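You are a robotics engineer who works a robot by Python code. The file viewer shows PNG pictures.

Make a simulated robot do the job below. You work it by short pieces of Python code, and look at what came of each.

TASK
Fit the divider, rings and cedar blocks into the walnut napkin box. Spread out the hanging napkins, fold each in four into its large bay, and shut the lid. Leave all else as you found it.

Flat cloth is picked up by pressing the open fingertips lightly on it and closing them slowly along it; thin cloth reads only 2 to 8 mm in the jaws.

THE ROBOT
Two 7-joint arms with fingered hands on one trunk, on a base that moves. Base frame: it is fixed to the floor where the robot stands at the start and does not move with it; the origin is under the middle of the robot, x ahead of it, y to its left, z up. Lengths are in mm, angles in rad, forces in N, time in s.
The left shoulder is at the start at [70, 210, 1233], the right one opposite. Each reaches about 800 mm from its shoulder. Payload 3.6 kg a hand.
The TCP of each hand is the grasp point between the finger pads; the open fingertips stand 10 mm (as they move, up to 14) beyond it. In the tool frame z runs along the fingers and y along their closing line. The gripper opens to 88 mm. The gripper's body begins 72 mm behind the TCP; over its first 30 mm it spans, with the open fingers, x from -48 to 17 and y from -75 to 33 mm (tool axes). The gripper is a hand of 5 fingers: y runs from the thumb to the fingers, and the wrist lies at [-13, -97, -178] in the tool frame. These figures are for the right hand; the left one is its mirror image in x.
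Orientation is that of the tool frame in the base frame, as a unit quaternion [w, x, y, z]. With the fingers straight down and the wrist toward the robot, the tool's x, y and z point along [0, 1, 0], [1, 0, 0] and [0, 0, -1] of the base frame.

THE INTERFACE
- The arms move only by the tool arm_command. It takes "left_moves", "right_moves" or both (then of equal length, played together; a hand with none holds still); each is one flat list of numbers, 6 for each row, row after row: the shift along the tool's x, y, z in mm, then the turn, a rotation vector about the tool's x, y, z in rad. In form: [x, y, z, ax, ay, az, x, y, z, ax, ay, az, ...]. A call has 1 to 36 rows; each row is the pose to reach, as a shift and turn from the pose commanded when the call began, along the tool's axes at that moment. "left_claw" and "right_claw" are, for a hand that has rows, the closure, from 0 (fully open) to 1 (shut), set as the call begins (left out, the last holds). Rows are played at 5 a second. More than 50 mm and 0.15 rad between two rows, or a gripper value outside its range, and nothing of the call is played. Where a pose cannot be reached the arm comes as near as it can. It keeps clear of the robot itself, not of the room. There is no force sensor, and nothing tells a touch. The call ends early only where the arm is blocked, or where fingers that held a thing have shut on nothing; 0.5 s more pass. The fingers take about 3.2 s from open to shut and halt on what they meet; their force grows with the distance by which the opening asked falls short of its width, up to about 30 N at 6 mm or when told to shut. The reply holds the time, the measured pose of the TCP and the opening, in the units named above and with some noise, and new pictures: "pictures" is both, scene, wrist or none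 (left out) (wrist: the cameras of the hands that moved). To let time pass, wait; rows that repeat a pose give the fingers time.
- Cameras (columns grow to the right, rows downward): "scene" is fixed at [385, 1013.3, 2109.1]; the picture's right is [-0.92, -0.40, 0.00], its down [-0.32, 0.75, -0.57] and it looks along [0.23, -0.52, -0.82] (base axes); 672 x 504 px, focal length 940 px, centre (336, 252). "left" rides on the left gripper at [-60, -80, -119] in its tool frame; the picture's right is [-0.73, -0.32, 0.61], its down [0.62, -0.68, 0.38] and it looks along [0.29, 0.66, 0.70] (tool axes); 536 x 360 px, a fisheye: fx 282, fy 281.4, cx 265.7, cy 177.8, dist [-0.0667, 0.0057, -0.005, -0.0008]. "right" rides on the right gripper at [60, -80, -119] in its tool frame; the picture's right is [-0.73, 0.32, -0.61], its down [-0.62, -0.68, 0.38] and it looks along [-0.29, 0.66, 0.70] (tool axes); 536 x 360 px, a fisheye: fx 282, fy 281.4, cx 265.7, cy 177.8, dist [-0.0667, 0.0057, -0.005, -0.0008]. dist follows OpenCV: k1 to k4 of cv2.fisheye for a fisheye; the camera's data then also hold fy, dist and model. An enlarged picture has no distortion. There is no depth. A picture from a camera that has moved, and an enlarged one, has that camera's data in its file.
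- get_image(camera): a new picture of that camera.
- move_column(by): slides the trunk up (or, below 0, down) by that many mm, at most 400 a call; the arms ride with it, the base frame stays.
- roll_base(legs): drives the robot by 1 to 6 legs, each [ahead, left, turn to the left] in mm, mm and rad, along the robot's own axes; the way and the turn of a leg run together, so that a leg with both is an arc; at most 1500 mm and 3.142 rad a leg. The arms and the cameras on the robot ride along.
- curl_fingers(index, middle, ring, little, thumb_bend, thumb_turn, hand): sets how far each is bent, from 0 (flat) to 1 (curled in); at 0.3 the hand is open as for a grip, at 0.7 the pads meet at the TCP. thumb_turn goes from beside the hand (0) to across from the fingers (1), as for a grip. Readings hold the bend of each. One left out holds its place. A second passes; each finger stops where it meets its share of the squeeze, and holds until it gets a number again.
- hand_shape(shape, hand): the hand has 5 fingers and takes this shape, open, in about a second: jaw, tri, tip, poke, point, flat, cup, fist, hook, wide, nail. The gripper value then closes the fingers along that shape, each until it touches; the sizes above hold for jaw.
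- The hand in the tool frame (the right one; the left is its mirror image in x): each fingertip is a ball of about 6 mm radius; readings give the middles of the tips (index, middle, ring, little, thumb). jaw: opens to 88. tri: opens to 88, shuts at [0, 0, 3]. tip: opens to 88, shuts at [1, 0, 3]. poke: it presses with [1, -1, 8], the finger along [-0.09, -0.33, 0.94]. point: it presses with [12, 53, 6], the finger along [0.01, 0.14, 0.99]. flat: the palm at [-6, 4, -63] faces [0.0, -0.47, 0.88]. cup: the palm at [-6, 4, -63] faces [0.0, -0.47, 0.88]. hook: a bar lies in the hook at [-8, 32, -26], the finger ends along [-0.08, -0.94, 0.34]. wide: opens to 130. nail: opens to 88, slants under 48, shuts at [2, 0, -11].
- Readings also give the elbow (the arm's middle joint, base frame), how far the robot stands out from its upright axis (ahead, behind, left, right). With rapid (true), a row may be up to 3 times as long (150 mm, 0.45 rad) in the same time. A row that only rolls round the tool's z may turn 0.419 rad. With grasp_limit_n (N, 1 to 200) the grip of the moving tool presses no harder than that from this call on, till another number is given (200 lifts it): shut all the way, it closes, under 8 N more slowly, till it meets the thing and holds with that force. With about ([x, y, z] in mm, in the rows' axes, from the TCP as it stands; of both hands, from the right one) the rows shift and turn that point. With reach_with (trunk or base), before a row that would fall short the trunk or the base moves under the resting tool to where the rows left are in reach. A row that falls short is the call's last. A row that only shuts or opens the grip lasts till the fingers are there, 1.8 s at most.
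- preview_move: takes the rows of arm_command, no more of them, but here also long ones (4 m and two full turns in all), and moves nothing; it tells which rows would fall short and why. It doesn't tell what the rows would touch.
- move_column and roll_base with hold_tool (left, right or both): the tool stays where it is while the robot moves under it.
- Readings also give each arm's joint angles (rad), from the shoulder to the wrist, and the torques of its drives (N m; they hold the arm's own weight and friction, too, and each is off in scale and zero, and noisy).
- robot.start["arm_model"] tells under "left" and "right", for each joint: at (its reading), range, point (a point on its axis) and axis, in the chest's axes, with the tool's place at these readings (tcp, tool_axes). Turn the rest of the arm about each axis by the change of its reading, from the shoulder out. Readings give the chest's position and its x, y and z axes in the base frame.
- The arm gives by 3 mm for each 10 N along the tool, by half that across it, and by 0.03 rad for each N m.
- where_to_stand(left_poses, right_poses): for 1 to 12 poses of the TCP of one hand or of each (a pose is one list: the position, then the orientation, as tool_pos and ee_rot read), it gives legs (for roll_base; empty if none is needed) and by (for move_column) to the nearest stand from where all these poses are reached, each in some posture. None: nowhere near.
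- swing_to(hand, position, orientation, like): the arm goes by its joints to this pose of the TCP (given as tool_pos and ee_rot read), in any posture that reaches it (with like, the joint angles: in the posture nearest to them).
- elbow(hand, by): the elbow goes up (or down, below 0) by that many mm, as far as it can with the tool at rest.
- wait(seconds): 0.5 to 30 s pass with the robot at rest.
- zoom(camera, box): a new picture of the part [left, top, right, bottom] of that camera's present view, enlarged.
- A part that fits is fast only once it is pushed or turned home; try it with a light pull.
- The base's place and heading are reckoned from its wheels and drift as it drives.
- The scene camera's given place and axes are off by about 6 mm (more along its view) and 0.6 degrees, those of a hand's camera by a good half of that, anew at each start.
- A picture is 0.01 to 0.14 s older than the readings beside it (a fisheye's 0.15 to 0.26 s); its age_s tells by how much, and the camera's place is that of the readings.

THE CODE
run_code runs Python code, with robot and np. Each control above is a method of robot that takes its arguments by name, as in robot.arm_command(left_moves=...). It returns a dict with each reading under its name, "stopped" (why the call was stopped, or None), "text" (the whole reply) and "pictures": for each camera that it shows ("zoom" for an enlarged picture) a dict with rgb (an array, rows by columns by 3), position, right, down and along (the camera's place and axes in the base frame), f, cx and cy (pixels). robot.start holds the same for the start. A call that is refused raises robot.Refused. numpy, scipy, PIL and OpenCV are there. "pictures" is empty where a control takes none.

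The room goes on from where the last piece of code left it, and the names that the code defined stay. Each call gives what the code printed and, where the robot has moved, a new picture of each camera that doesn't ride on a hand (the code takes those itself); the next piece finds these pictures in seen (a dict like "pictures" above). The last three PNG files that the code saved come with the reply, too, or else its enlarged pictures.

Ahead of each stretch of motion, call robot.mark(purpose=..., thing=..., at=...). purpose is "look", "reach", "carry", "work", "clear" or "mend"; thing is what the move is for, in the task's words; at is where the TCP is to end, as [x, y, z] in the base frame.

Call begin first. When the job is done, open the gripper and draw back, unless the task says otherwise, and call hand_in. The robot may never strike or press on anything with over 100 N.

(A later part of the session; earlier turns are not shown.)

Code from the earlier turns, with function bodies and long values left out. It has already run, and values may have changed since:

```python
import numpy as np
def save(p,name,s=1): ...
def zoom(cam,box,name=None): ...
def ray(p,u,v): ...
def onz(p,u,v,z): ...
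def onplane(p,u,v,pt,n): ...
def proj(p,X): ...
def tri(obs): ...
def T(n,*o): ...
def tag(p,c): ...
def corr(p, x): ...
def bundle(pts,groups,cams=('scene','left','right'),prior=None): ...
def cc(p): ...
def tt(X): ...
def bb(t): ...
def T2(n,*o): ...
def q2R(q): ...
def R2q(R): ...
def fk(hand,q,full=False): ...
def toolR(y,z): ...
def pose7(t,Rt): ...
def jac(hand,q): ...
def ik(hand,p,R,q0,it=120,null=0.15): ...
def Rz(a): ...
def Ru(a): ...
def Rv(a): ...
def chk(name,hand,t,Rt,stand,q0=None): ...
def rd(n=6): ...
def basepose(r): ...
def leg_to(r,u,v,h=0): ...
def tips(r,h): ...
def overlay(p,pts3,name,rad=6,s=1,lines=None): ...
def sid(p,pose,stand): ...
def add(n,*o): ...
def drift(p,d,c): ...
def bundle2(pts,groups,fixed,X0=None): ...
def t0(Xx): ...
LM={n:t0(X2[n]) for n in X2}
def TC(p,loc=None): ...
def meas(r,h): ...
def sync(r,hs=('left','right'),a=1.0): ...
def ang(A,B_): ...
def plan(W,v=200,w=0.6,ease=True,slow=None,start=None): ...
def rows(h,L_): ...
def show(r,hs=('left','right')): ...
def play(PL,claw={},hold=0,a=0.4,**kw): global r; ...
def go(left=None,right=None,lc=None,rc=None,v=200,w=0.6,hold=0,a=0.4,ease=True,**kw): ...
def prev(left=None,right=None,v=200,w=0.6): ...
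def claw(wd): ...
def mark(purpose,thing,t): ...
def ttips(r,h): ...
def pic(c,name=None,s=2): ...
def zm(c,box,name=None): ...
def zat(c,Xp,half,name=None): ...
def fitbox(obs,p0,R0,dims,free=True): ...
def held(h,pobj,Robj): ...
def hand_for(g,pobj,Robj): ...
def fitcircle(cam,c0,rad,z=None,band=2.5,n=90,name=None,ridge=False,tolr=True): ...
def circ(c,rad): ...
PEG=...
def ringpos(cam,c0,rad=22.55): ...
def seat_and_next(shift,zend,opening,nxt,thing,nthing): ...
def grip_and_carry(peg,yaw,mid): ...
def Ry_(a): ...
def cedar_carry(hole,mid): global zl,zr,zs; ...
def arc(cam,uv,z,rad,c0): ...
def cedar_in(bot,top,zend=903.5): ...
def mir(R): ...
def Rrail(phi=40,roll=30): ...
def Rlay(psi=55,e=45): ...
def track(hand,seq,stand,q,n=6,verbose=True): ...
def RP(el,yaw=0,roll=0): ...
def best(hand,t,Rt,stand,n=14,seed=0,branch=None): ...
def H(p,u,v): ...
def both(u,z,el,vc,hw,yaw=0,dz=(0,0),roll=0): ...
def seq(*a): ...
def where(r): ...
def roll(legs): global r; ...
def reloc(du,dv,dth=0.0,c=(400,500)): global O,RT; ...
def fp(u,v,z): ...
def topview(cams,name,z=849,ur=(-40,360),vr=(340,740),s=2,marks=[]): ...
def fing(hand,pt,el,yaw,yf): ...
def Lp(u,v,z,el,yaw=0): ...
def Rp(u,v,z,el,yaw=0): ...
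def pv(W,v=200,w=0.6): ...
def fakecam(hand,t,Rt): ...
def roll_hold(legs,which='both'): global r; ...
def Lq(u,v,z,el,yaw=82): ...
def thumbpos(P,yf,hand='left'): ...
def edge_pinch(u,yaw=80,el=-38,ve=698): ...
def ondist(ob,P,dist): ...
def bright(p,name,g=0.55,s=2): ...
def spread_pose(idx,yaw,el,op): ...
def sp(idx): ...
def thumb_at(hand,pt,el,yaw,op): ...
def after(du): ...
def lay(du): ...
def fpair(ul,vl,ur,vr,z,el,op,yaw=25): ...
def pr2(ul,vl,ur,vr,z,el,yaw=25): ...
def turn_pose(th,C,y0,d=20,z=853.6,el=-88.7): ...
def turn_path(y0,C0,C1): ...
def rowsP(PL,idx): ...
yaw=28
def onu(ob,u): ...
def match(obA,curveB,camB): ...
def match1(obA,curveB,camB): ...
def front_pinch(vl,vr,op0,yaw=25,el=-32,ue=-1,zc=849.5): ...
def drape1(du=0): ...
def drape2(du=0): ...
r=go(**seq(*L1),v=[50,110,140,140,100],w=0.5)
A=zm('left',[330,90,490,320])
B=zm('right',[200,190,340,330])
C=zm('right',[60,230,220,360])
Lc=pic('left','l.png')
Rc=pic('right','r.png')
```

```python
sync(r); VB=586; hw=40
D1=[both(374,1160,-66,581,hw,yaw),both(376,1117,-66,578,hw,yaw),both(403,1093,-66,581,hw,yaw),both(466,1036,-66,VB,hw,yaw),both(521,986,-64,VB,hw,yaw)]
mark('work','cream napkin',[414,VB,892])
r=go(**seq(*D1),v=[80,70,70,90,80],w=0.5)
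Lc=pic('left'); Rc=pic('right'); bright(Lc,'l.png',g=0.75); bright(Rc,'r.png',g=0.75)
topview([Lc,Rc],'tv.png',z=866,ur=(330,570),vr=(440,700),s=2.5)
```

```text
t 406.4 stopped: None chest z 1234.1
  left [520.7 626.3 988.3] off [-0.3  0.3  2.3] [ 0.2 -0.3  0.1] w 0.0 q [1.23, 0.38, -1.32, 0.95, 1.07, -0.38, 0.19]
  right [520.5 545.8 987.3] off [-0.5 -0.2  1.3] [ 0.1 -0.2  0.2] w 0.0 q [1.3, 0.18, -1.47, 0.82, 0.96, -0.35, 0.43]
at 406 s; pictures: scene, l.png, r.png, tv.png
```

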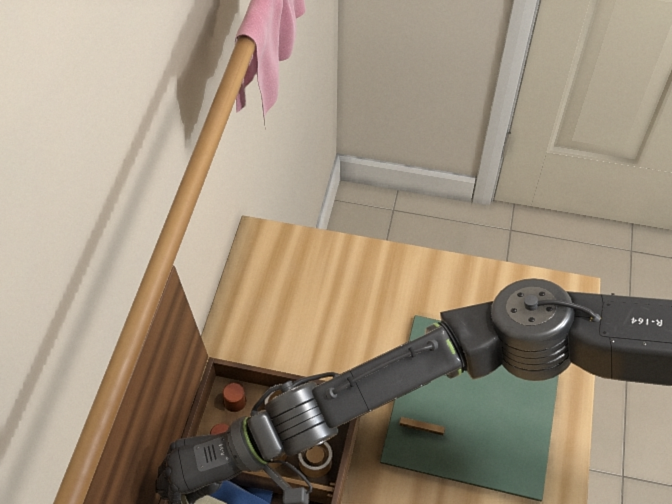

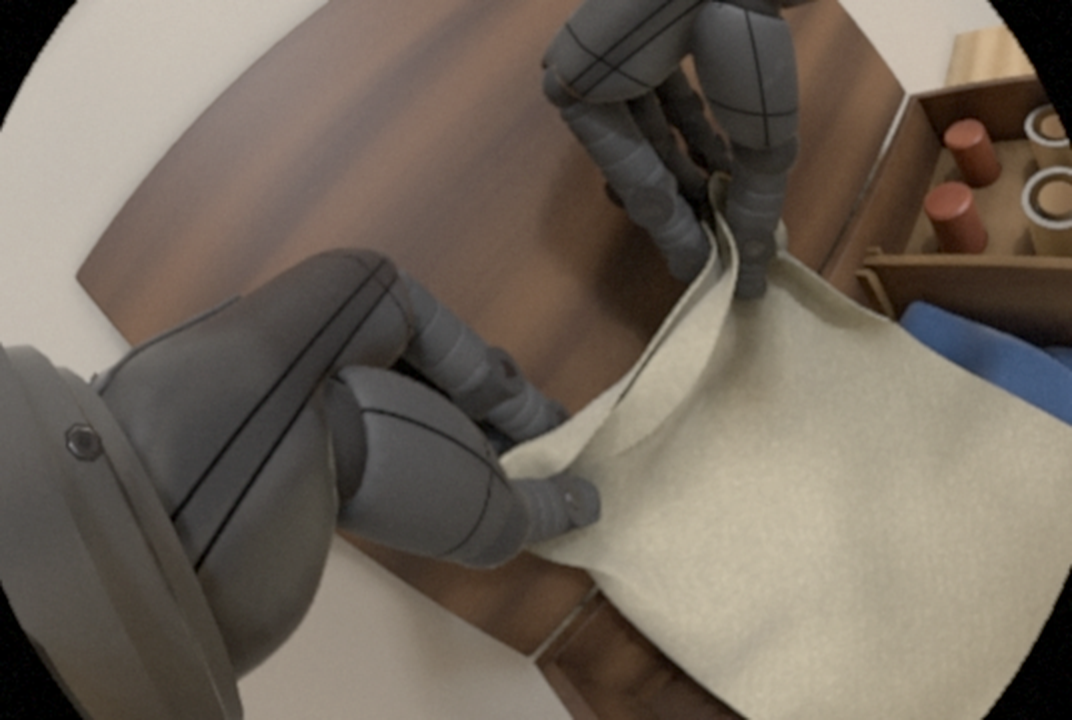

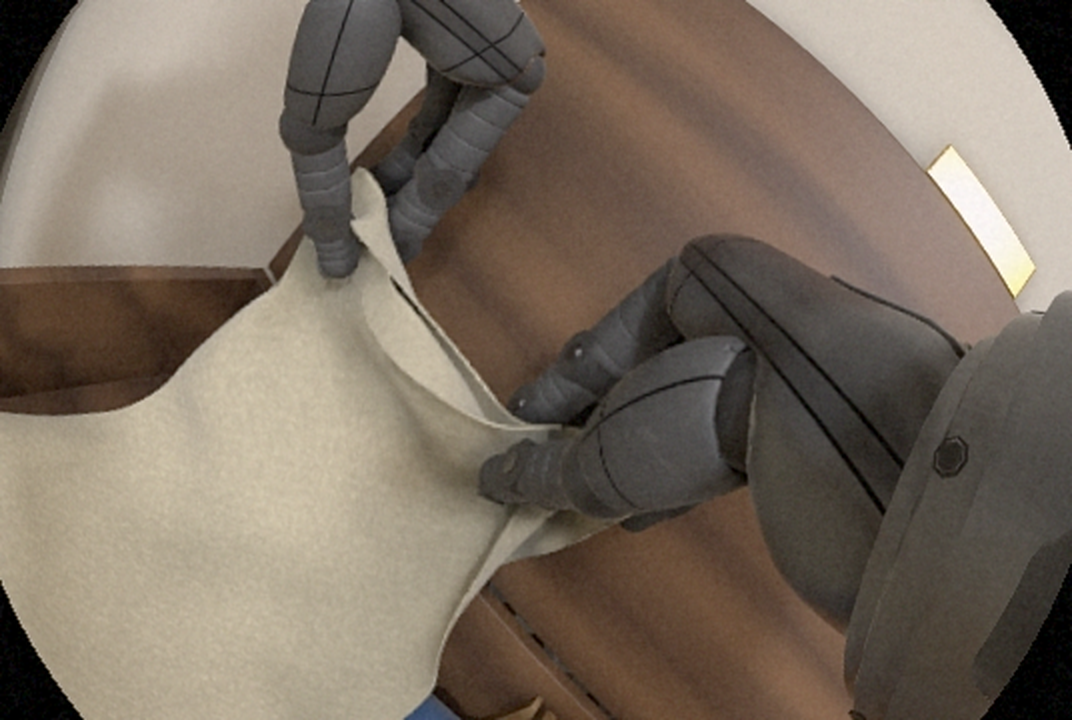

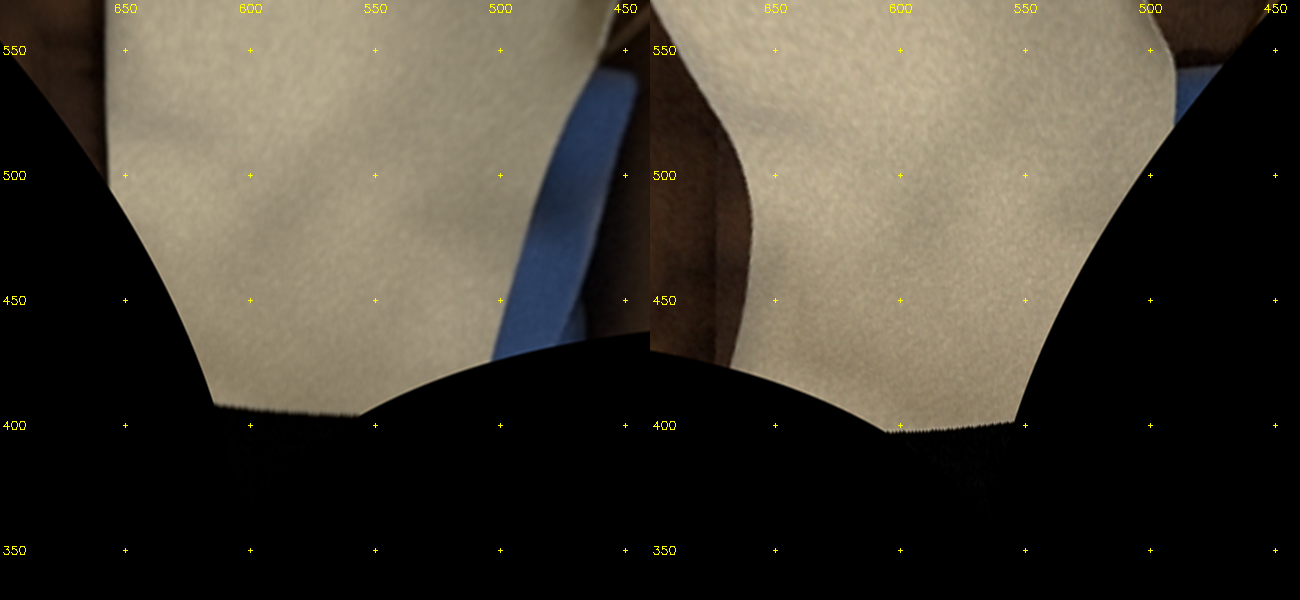

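```python
D2=[both(497,974,-66,VB,hw,yaw),both(462,946,-72,VB,hw,yaw)]
r=go(**seq(*D2),v=70,w=0.5)
Lc=pic('left'); Rc=pic('right'); bright(Lc,'l.png',g=0.75); bright(Rc,'r.png',g=0.75)
topview([Lc,Rc],'tv.png',z=862,ur=(330,570),vr=(440,700),s=2.5)
```

```text
t 408.6 stopped: None chest z 1233.5
  left [461.4 625.3 945.5] off [-0.6 -0.7 -0.5] [-0.1  0.  -0.4] w 0.0 q [1.15, 0.49, -1.34, 1.23, 0.86, -0.55, 0.43]
  right [461.4 546.2 946.2] off [-0.6  0.2  0.2] [ 0.1 -0.1 -0. ] w 0.0 q [1.23, 0.3, -1.48, 1.13, 0.74, -0.56, 0.67]
at 409 s; pictures: scene, l.png, r.png, tv.png
```

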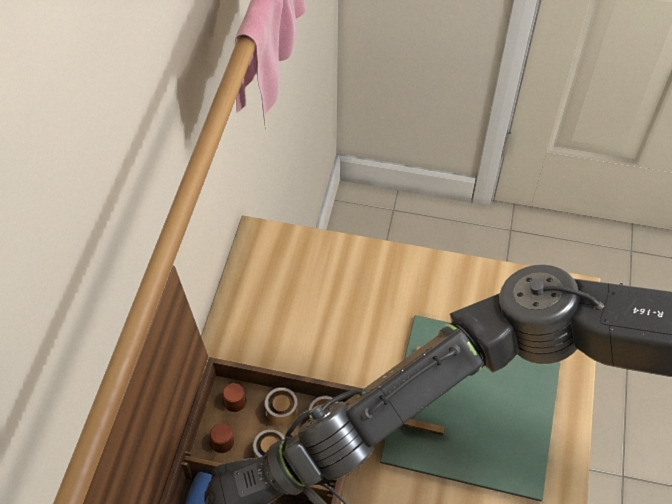

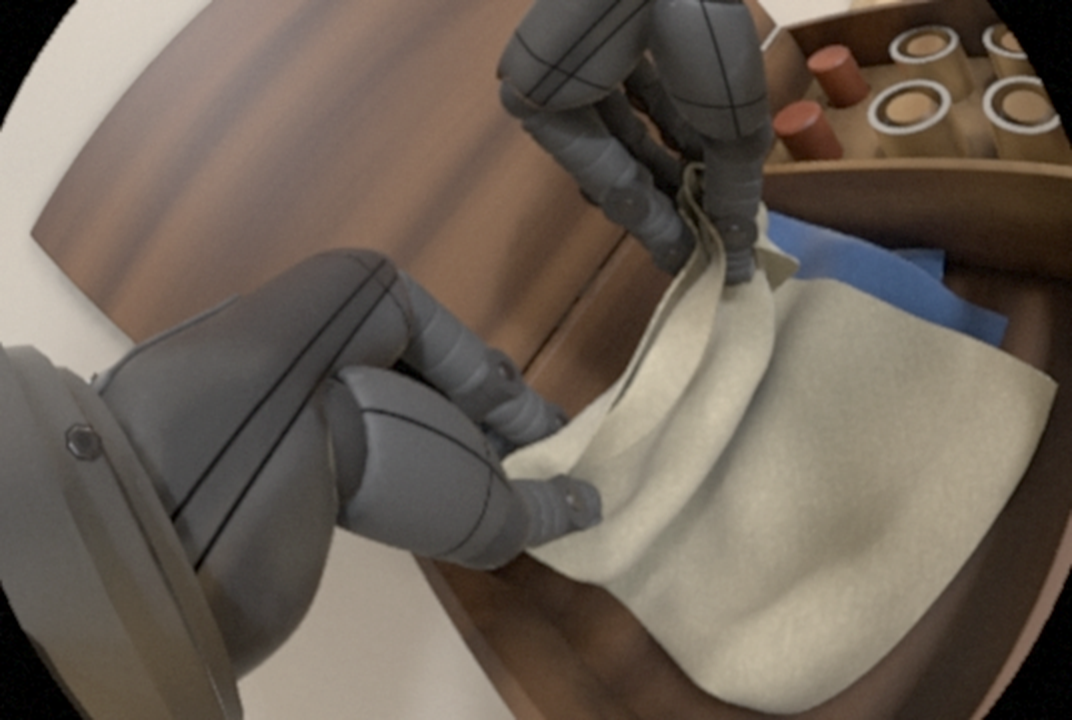

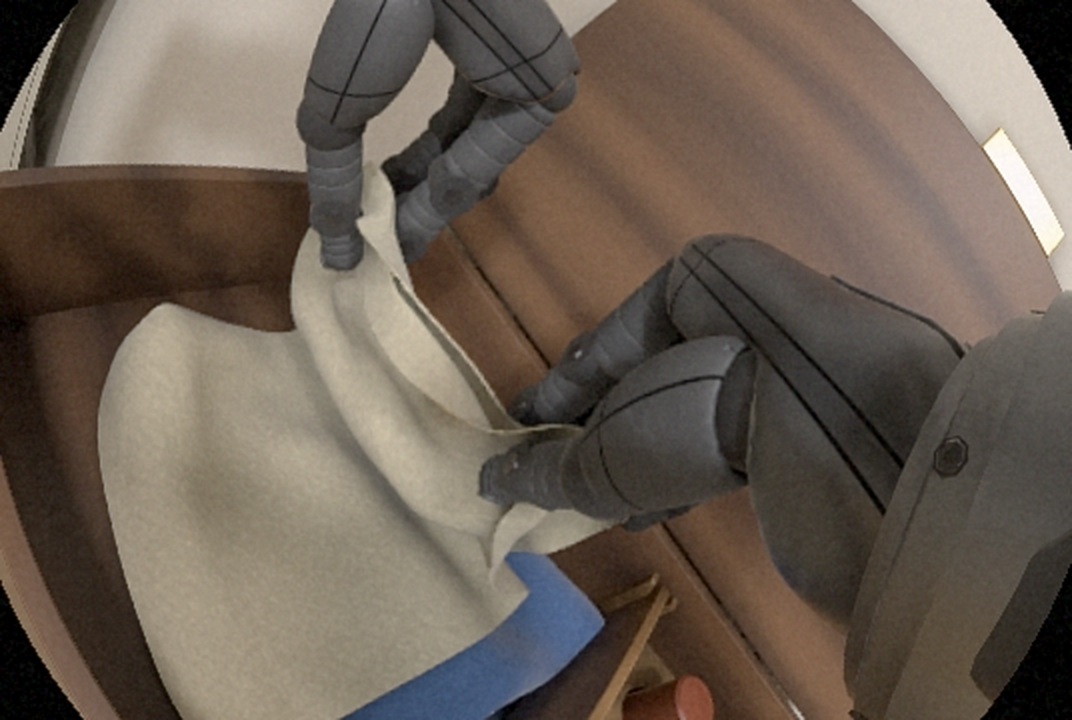

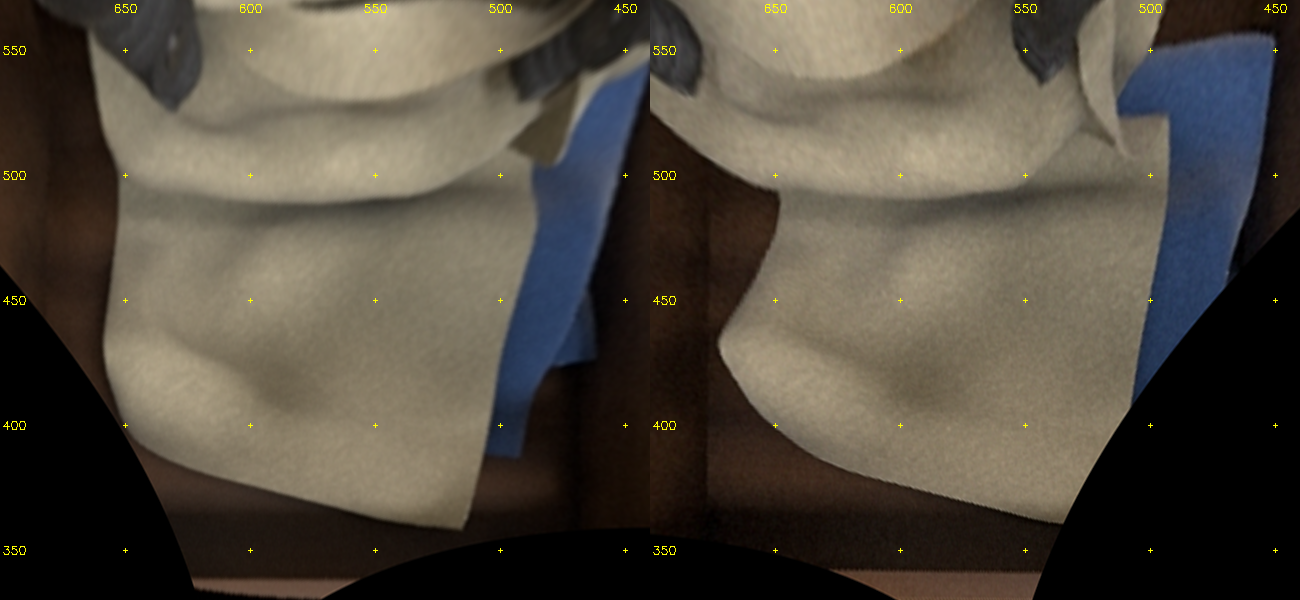

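```python
A=zm('left',[300,230,460,360]); B=zm('right',[20,120,170,270])
bright(A,'a.png',g=0.8); bright(B,'b.png',g=0.8)
```

```text
at 409 s; pictures: a.png, b.png
```

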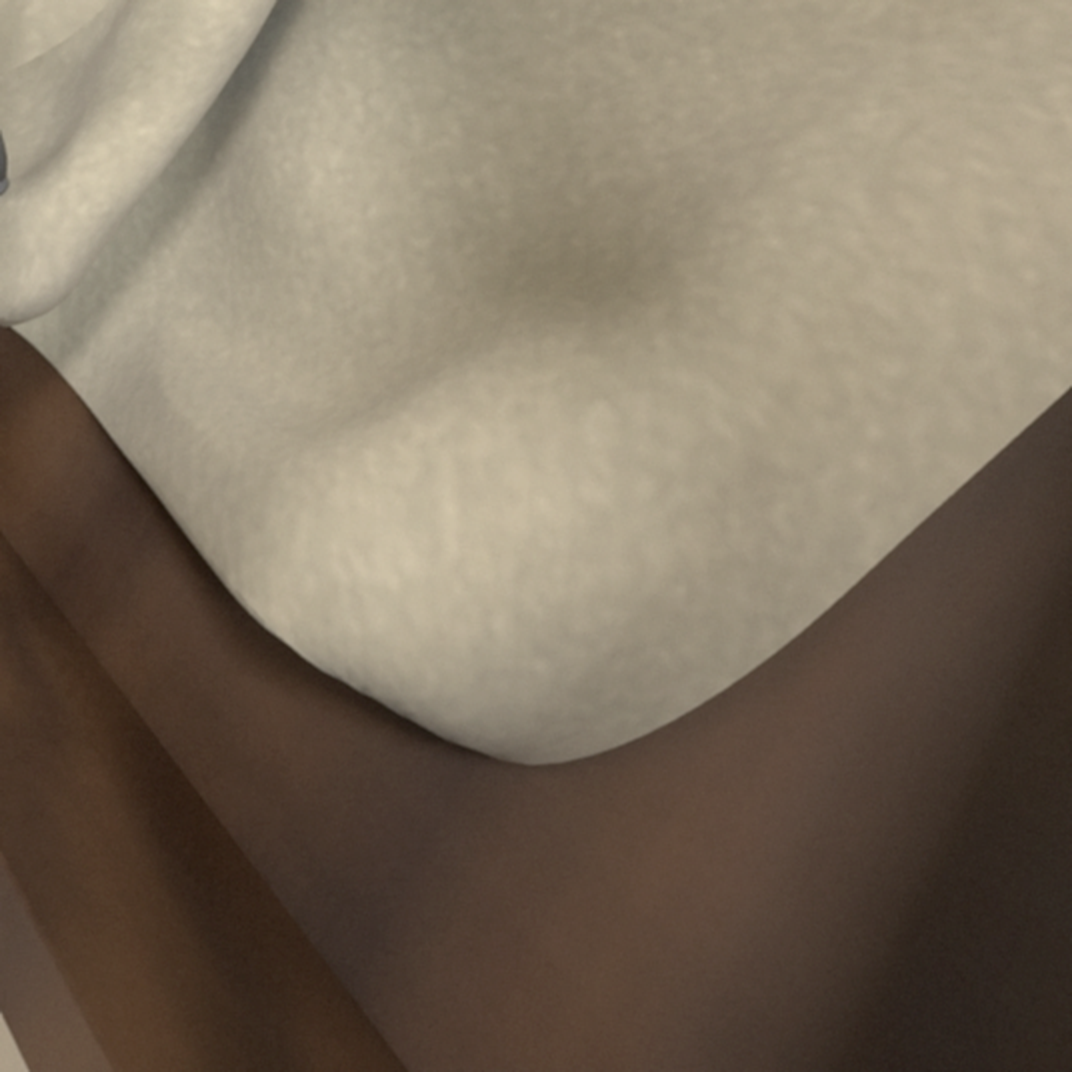

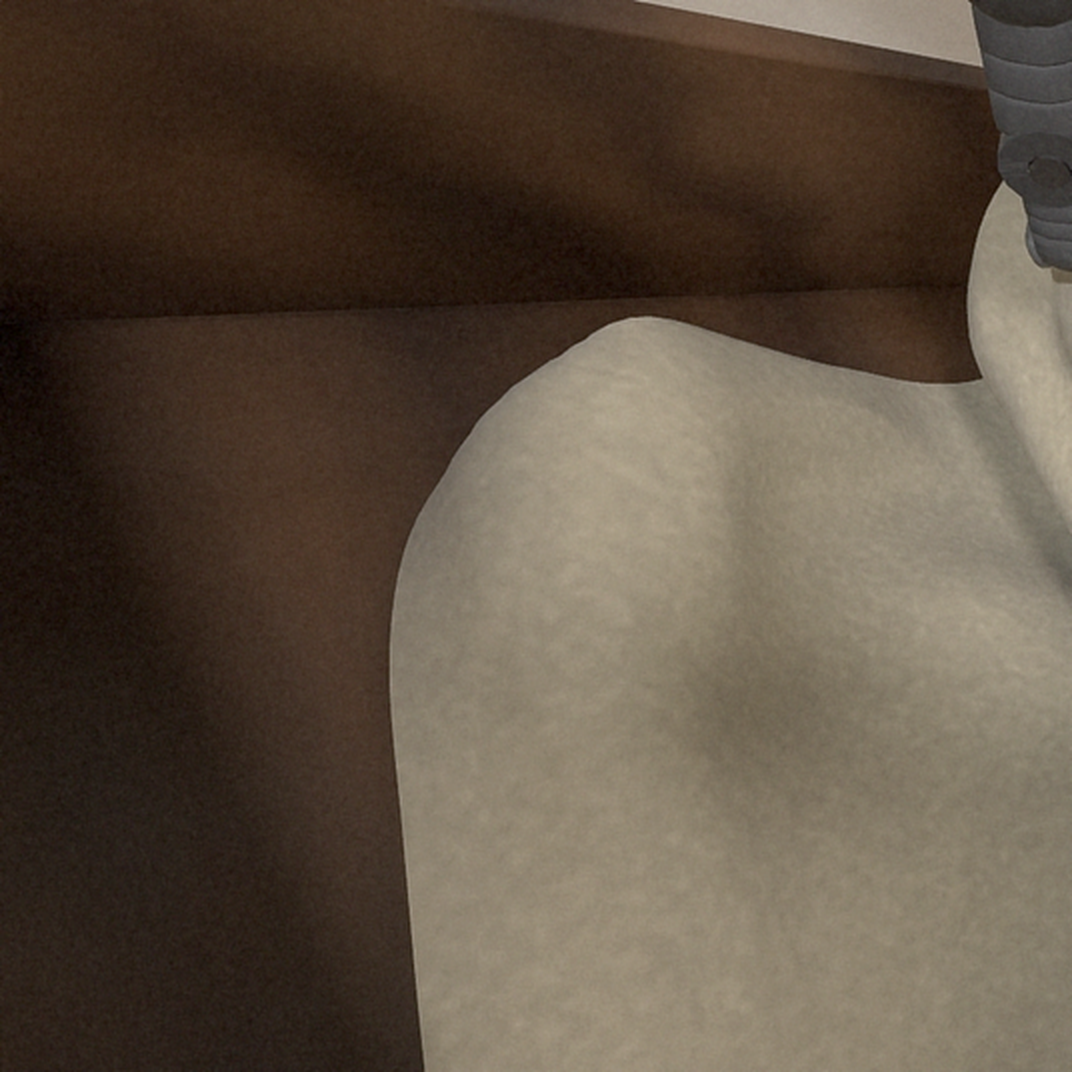

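```python
D3=[both(495,975,-62,VB,hw,yaw),both(520,1003,-52,VB+3,hw,yaw),both(528,1027,-48,VB+5,hw,yaw),both(527,1008,-48,VB+3,hw,yaw),both(524,986,-50,VB,hw,yaw)]
D2=[both(503,977,-60,VB,hw,yaw),both(478,958,-70,VB,hw,yaw)]
g=pv(seq(*(D3+D2)),v=70); print(g)
mark('mend','cream napkin',[478,VB,958])
if 'every row' in g[1][0]:
    r=go(**seq(*(D3+D2)),v=[80,70,50,50,60,60,60],w=0.5)
    Lc=pic('left'); Rc=pic('right'); bright(Lc,'l.png',g=0.75); bright(Rc,'r.png',g=0.75)
    topview([Lc,Rc],'tv.png',z=862,ur=(330,570),vr=(440,700),s=2.5)
```

```text
(18, ['every row is in reach'])
t 413.0 stopped: None chest z 1234.3
  left [477.9 626.2 958.8] off [-0.1  0.2  0.8] [-0.1 -0.   0.2] w 0.0 q [1.2, 0.47, -1.37, 1.17, 0.89, -0.5, 0.43]
  right [478.2 546.5 958.8] off [0.2 0.5 0.8] [ 0.   0.1 -0.3] w 0.0 q [1.29, 0.27, -1.54, 1.06, 0.79, -0.49, 0.68]
at 413 s; pictures: scene, l.png, r.png, tv.png
```

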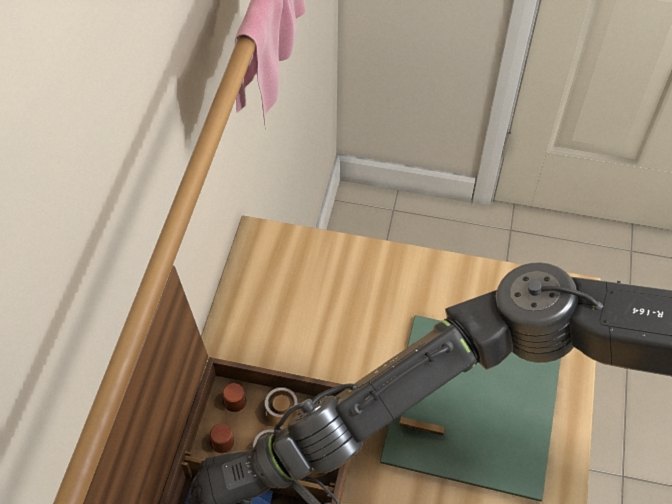

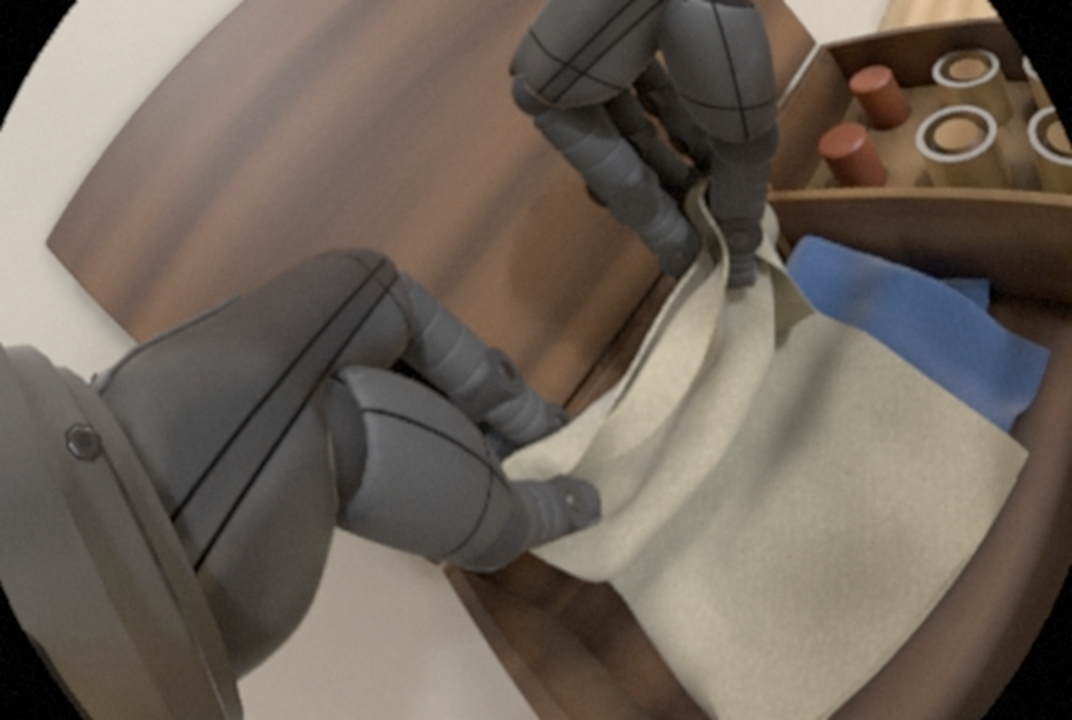

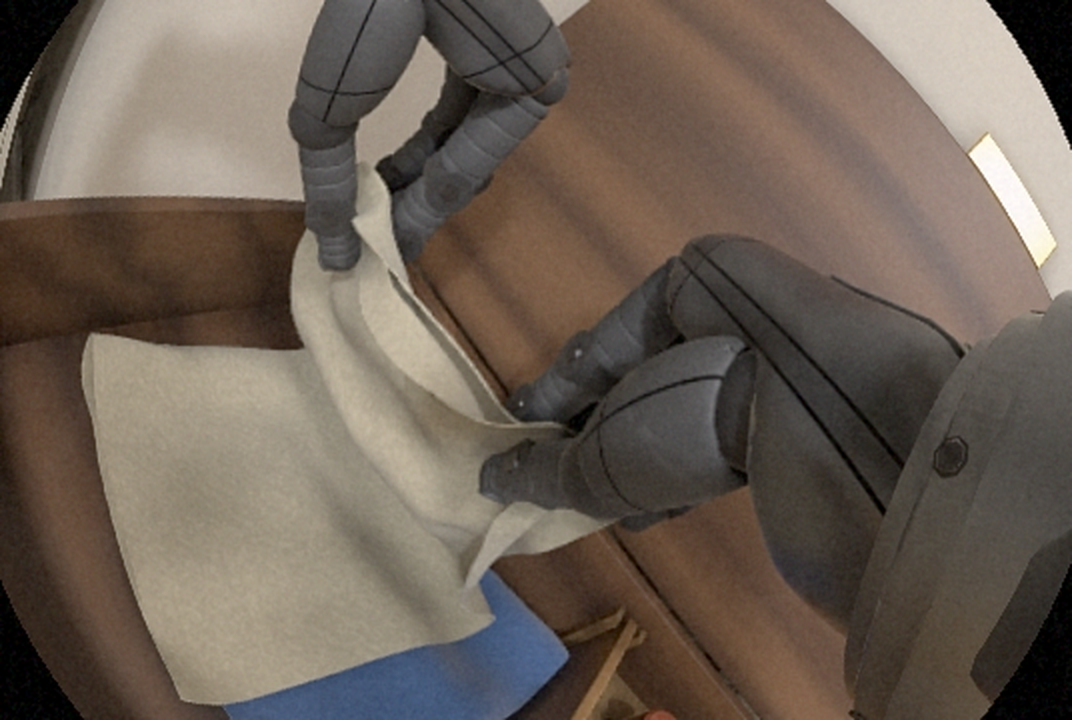

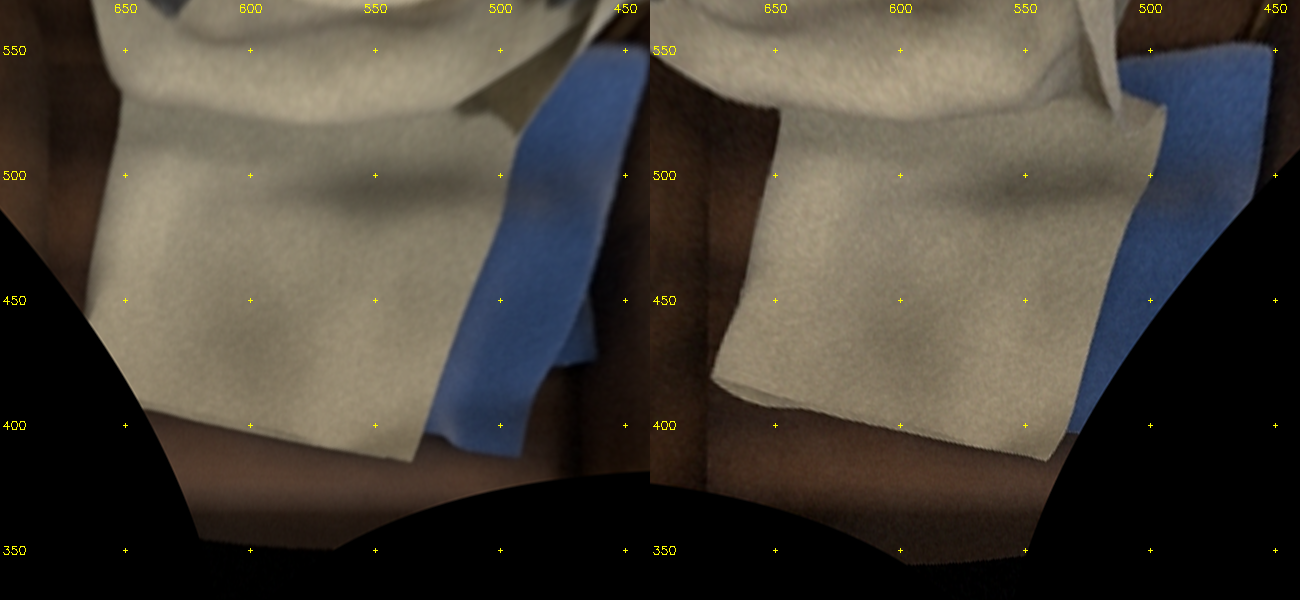

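```python
def pr3(L,R_,el,yl,yr): return Lq(*L,el,yl),Rp(*R_,el,yr)
D4=[pr3((461,634,928),(451,555,930),-77,30,26),pr3((443,641,888),(424,563,890),-84,32,24)]
g=pv(seq(*D4),v=70); print(g)
mark('work','cream napkin',[433,602,889])
if 'every row' in g[1][0]:
    r=go(**seq(*D4),v=[70,50],w=0.45)
    Lc=pic('left'); Rc=pic('right'); bright(Lc,'l.png',g=0.75); bright(Rc,'r.png',g=0.75)
```

```text
(9, ['every row is in reach'])
t 415.7 stopped: None chest z 1233.4
  left [442.9 640.8 888.4] off [-0.1 -0.2  0.4] [-0.2 -0.2  0.1] w 0.0 q [1.18, 0.44, -1.45, 1.07, 1.17, -0.61, 0.16]
  right [423.8 563.4 890.5] off [-0.2  0.4  0.5] [-0.1 -0.1 -0. ] w 0.0 q [1.24, 0.21, -1.6, 1.08, 0.81, -0.71, 0.77]
at 416 s; pictures: scene, l.png, r.png
```

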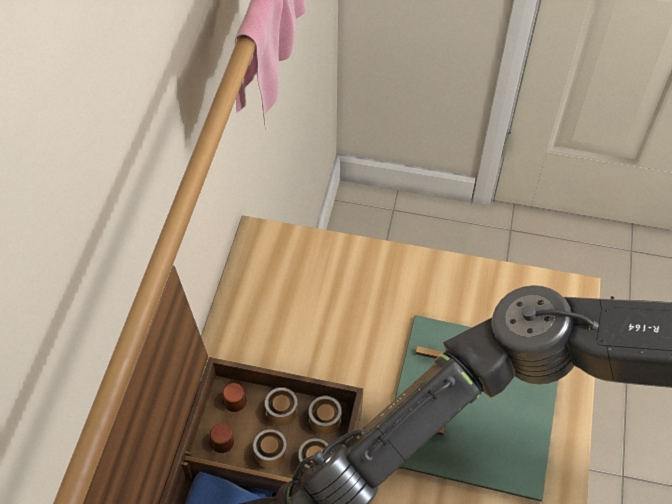

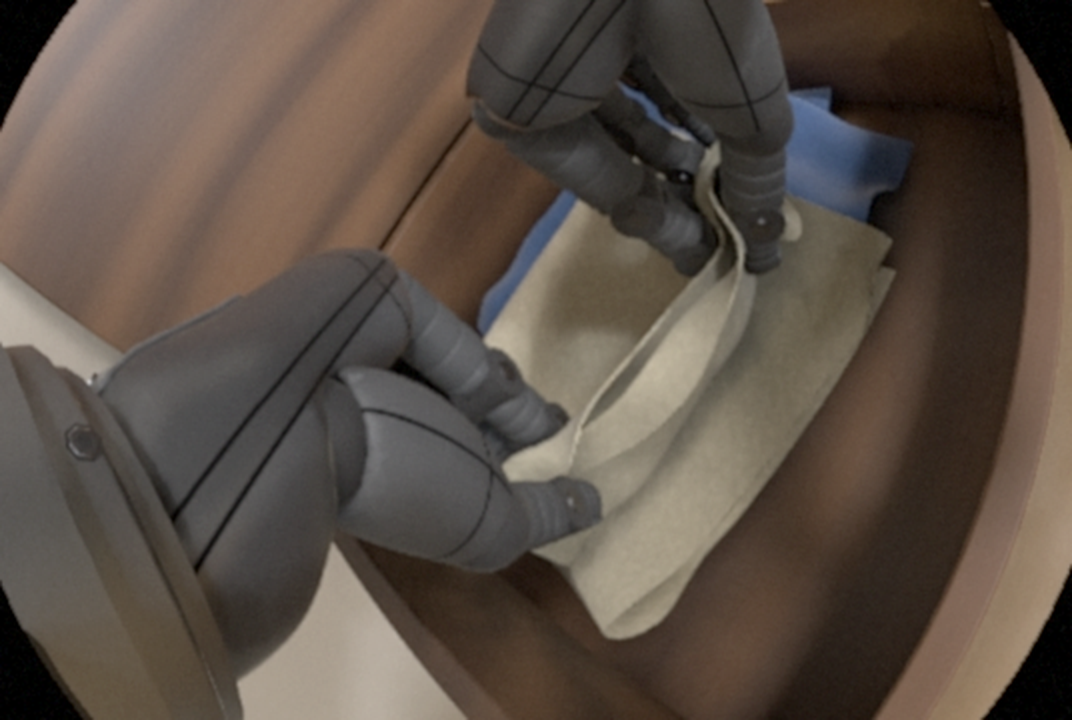

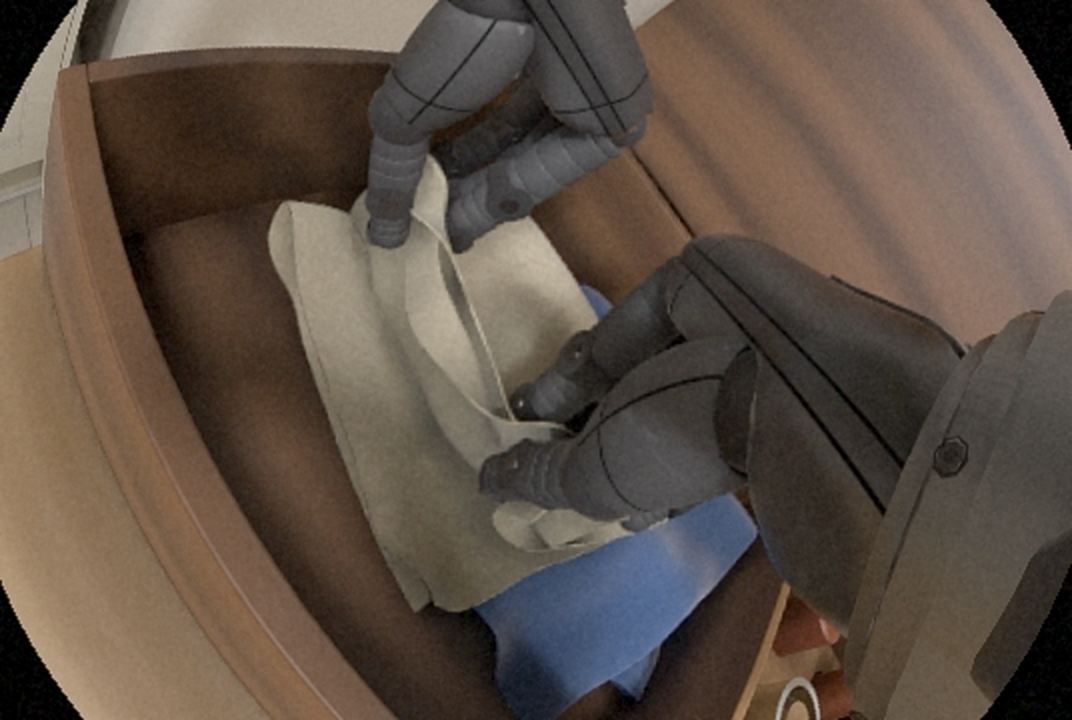

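```python
D5=[pr3((442,641,888.5),(423,563,890.5),-84,32,24),pr3((414,644,892),(397,566,893),-86,30,24),pr3((412,643,925),(398,562,926),-84,30,24),pr3((425,655,985),(418,530,985),-76,28,26)]
mark('clear','cream napkin',[420,592,985])
r=go(**seq(*D5),lc=claw(29),rc=claw(29),v=[1.6,35,60,90],w=0.45)
Lc=pic('left'); Rc=pic('right'); bright(Lc,'l.png',g=0.75); bright(Rc,'r.png',g=0.75)
topview([Lc,Rc],'tv.png',z=872,ur=(330,570),vr=(440,700),s=2.5)
```

```text
t 420.5 stopped: None chest z 1233.8
  left [424.7 654.8 984.5] off [-0.3 -0.2 -0.5] [-0.   0.2  0. ] w 28.8 q [1.24, 0.65, -1.38, 1.48, 0.93, -0.7, 0.5]
  right [417.7 529.9 985. ] off [-0.3 -0.1 -0. ] [ 0.1  0.  -0.1] w 30.8 q [1.34, 0.44, -1.54, 1.44, 0.75, -0.77, 0.84]
at 420 s; pictures: scene, l.png, r.png, tv.png
```

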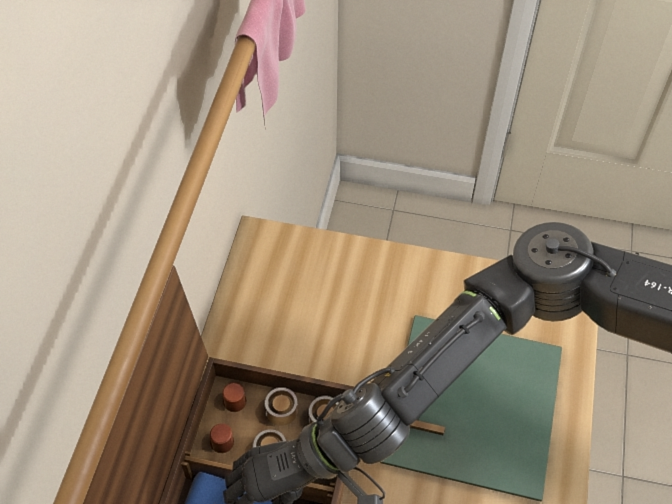

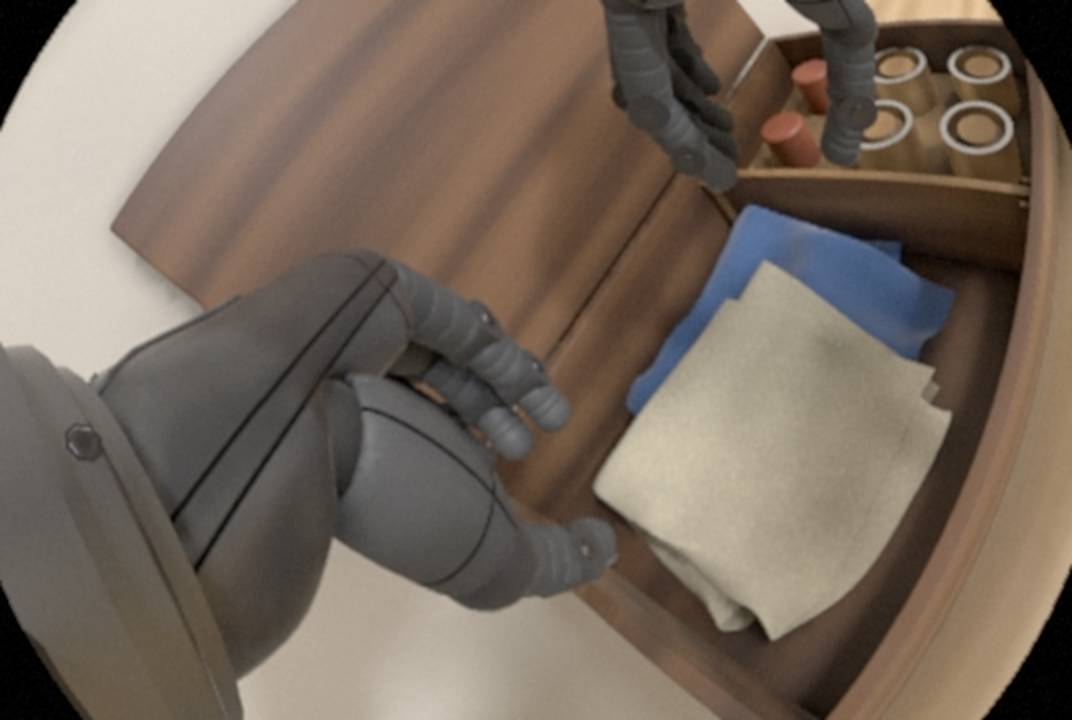

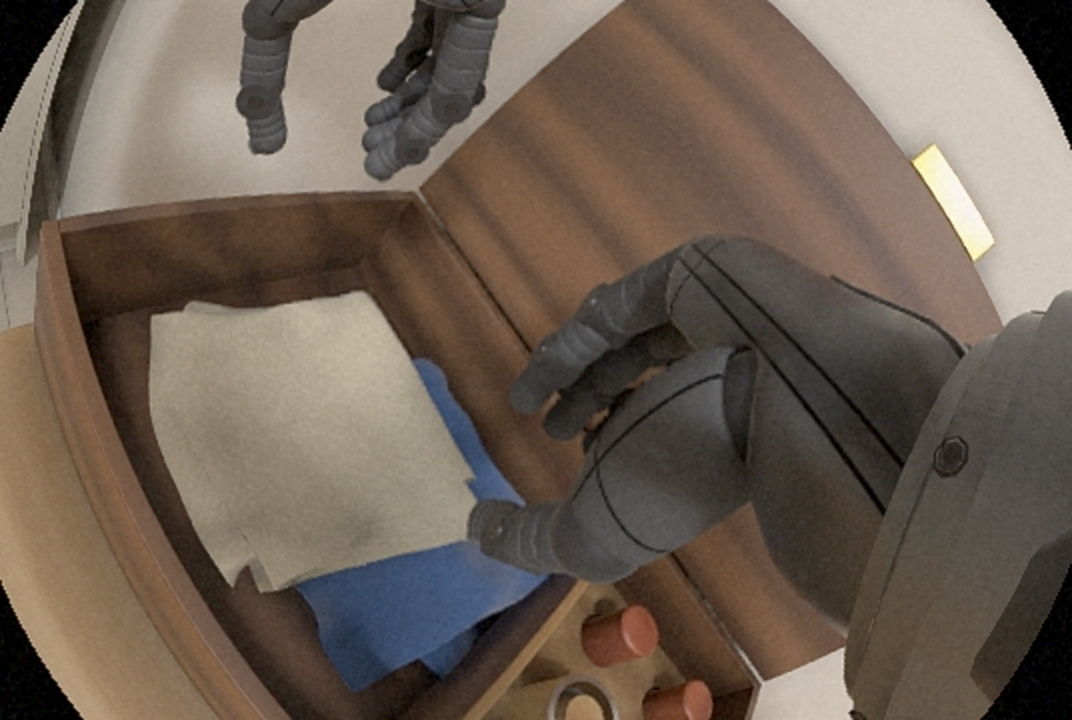

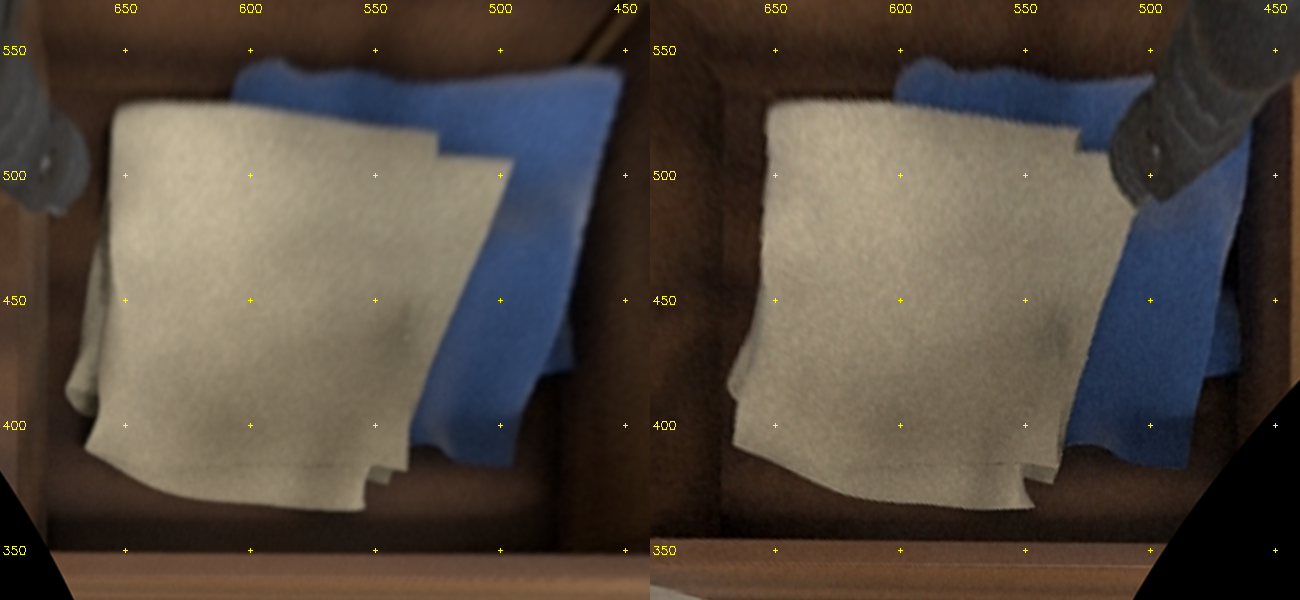

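```python
S=pic('scene','s.png')
for p in [(342,180),(410,191),(475,200),(490,204),(600,218),(665,227)]: print(p,onz(S,*p,0))
print(r['text'].split('stands out')[1][:40], tt(r['right_elbow']), where(r))
for vb in (140,100,60):
  for el in (32,28):
    o=[]
    for hand,vv,yw in (('left',146,10 if vb>80 else 5),('right',-85,0)):
        R_=RP(el,yw); R_=mir(R_) if hand=='left' else R_
        q,err,m,e=best(hand,[492,vv,1288],R_,(-240,vb,0,1234),n=8,branch=-1)
        o.append(f'{hand} err {err:.1f} m {m:.2f} {np.round(q,2).tolist()} elv {e[1]+vb:.0f}')
    print(vb,el,o)
```

```text
(342, 180) [ 580.1 -801.9    0. ]
(410, 191) [ 380.5 -803.2    0. ]
(475, 200) [ 193.3 -809.9    0. ]
(490, 204) [ 149.7 -804.5    0. ]
(600, 218) [-160.1 -820.     0. ]
(665, 227) [-340.3 -826.5    0. ]
: [710.0, 270.0, 450.0, 380.0]
chest pos [ 114.9  231.  1169. ] (array([-234.7,  546.2]), np.float64(0.12746020552895995))
140 32 ['left err 8.0 m 0.06 [1.31, -0.14, -1.26, 0.31, -1.88, -1.36, 2.87] elv 277', 'right err 0.0 m 0.19 [1.1, -0.21, 0.77, 0.75, 2.25, -1.16, -2.8] elv -27']
140 28 ['left err 0.0 m 0.21 [1.23, -0.08, -1.03, 0.51, -2.07, -1.2, 2.78] elv 299', 'right err 0.0 m 0.25 [1.16, 0.43, -1.07, 0.89, -1.89, -1.16, 2.74] elv -177']
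100 32 ['left err 0.0 m 0.11 [1.25, -0.04, -1.04, 0.43, -2.1, -1.3, 2.89] elv 270', 'right err 0.0 m 0.21 [1.14, 0.27, -0.91, 0.75, -2.12, -1.2, 2.78] elv -171']
100 28 ['left err 0.0 m 0.24 [1.19, 0.06, -1.03, 0.68, -2.04, -1.16, 2.77] elv 301', 'right err 0.0 m 0.31 [1.1, 0.32, -0.91, 0.89, -2.04, -1.1, 2.7] elv -188']
60 32 ['left err 0.0 m 0.18 [1.18, 0.07, -0.94, 0.61, -2.15, -1.24, 2.79] elv 265', 'right err 0.0 m 0.21 [1.14, 0.18, -0.89, 0.72, -2.15, -1.2, 2.74] elv -185']
60 28 ['left err 0.0 m 0.29 [1.14, 0.13, -0.94, 0.78, -2.08, -1.12, 2.69] elv 286', 'right err 0.0 m 0.32 [1.1, 0.23, -0.88, 0.87, -2.08, -1.09, 2.65] elv -202']
at 420 s; pictures: s.png
```

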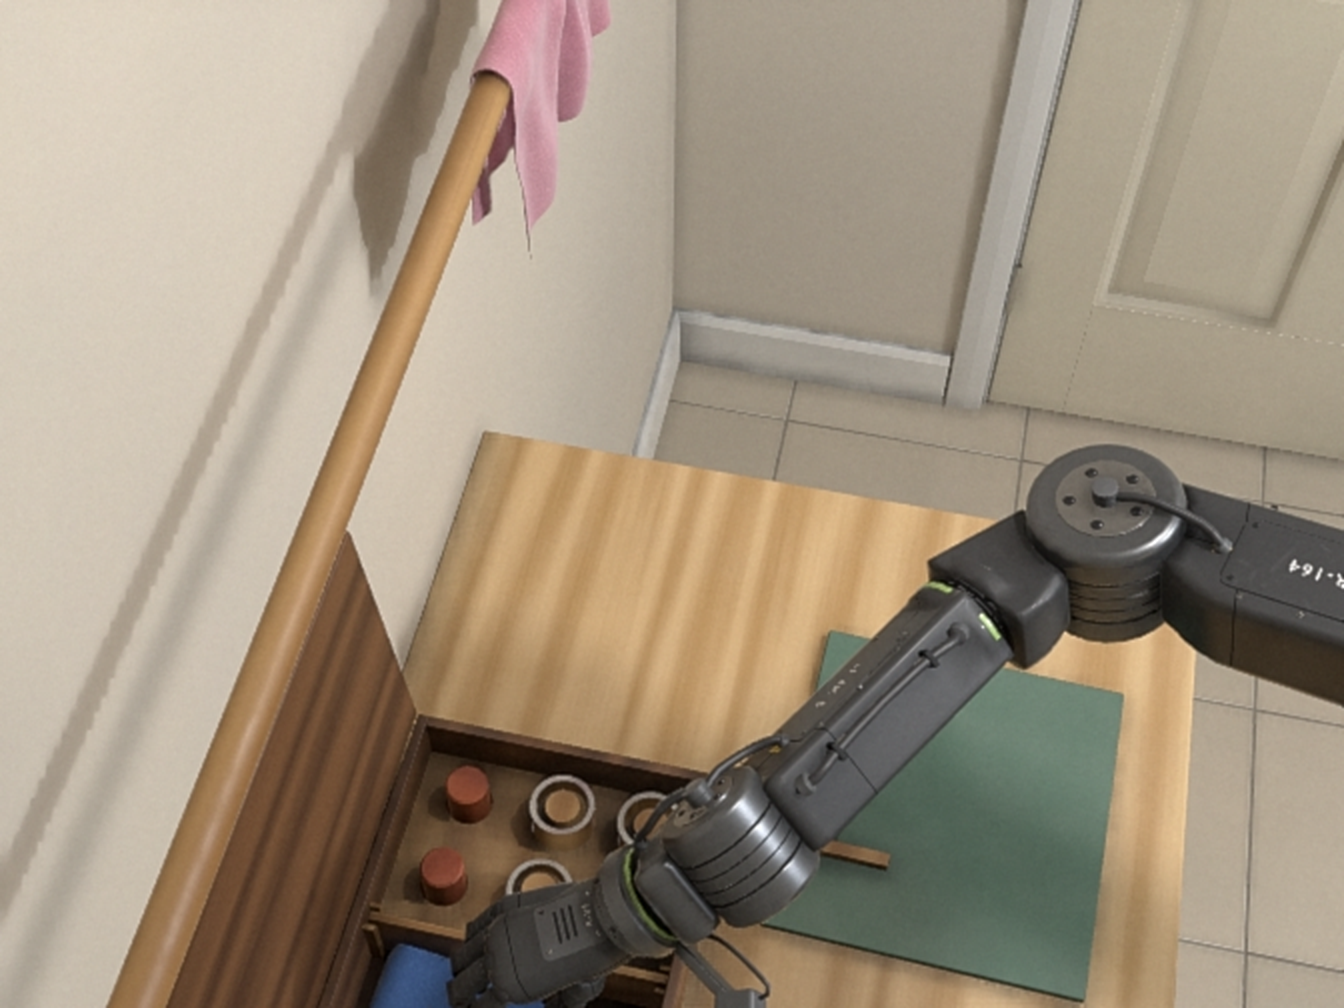

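```python
mark('reach','pink napkin',[492,30,1288])
roll([leg_to(r,-241,70)])
sync(r)
WL=[Lq(415,165,1040,-50,16),Lq(435,152,1120,-10,8),Lq(455,146,1190,28,5)]
WR=[Rp(410,10,1040,-50,16),Rp(432,-50,1120,-10,6),Rp(455,-84,1190,28,0)]
g=pv({'left':WL,'right':WR},v=200,w=0.65); print(g)
if not r['stopped'] and 'every row' in g[1][0]:
    r=go(left=WL,right=WR,lc=claw(45),rc=claw(45),v=200,w=0.65)
Lc=pic('left'); Rc=pic('right'); bright(Lc,'l.png',g=0.9); bright(Rc,'r.png',g=0.9)
```

```text
t 423.8 stopped: None chest z 1233.8
  left [412.6 176.5 985.3] off [-1.1 -2.8  0.5] [0.  0.1 0.2] w 28.8 q [1.25, 0.65, -1.38, 1.48, 0.93, -0.7, 0.5]
  right [404.9  51.7 984.9] off [-0.8 -2.8 -0.1] [0.1 0.  0.2] w 30.8 q [1.34, 0.44, -1.54, 1.44, 0.75, -0.77, 0.84]
base (array([-246.8,   75.9]), np.float64(-0.33090603057569906))
(18, ['every row is in reach'])
t 428.6 stopped: None chest z 1233.5
  left [ 454.9  146.  1189.7] off [-0.1 -0.  -0.3] [ 0.1 -0.  -0.1] w 44.0 q [0.97, 0.15, -1.0, 0.83, -2.11, -1.29, 2.66]
  right [ 455.3  -82.5 1190.8] off [0.3 1.5 0.8] [0.2 0.2 0.1] w 44.4 q [0.98, 0.31, -1.06, 0.92, -1.98, -1.31, 2.64]
at 429 s; pictures: scene, l.png, r.png
```

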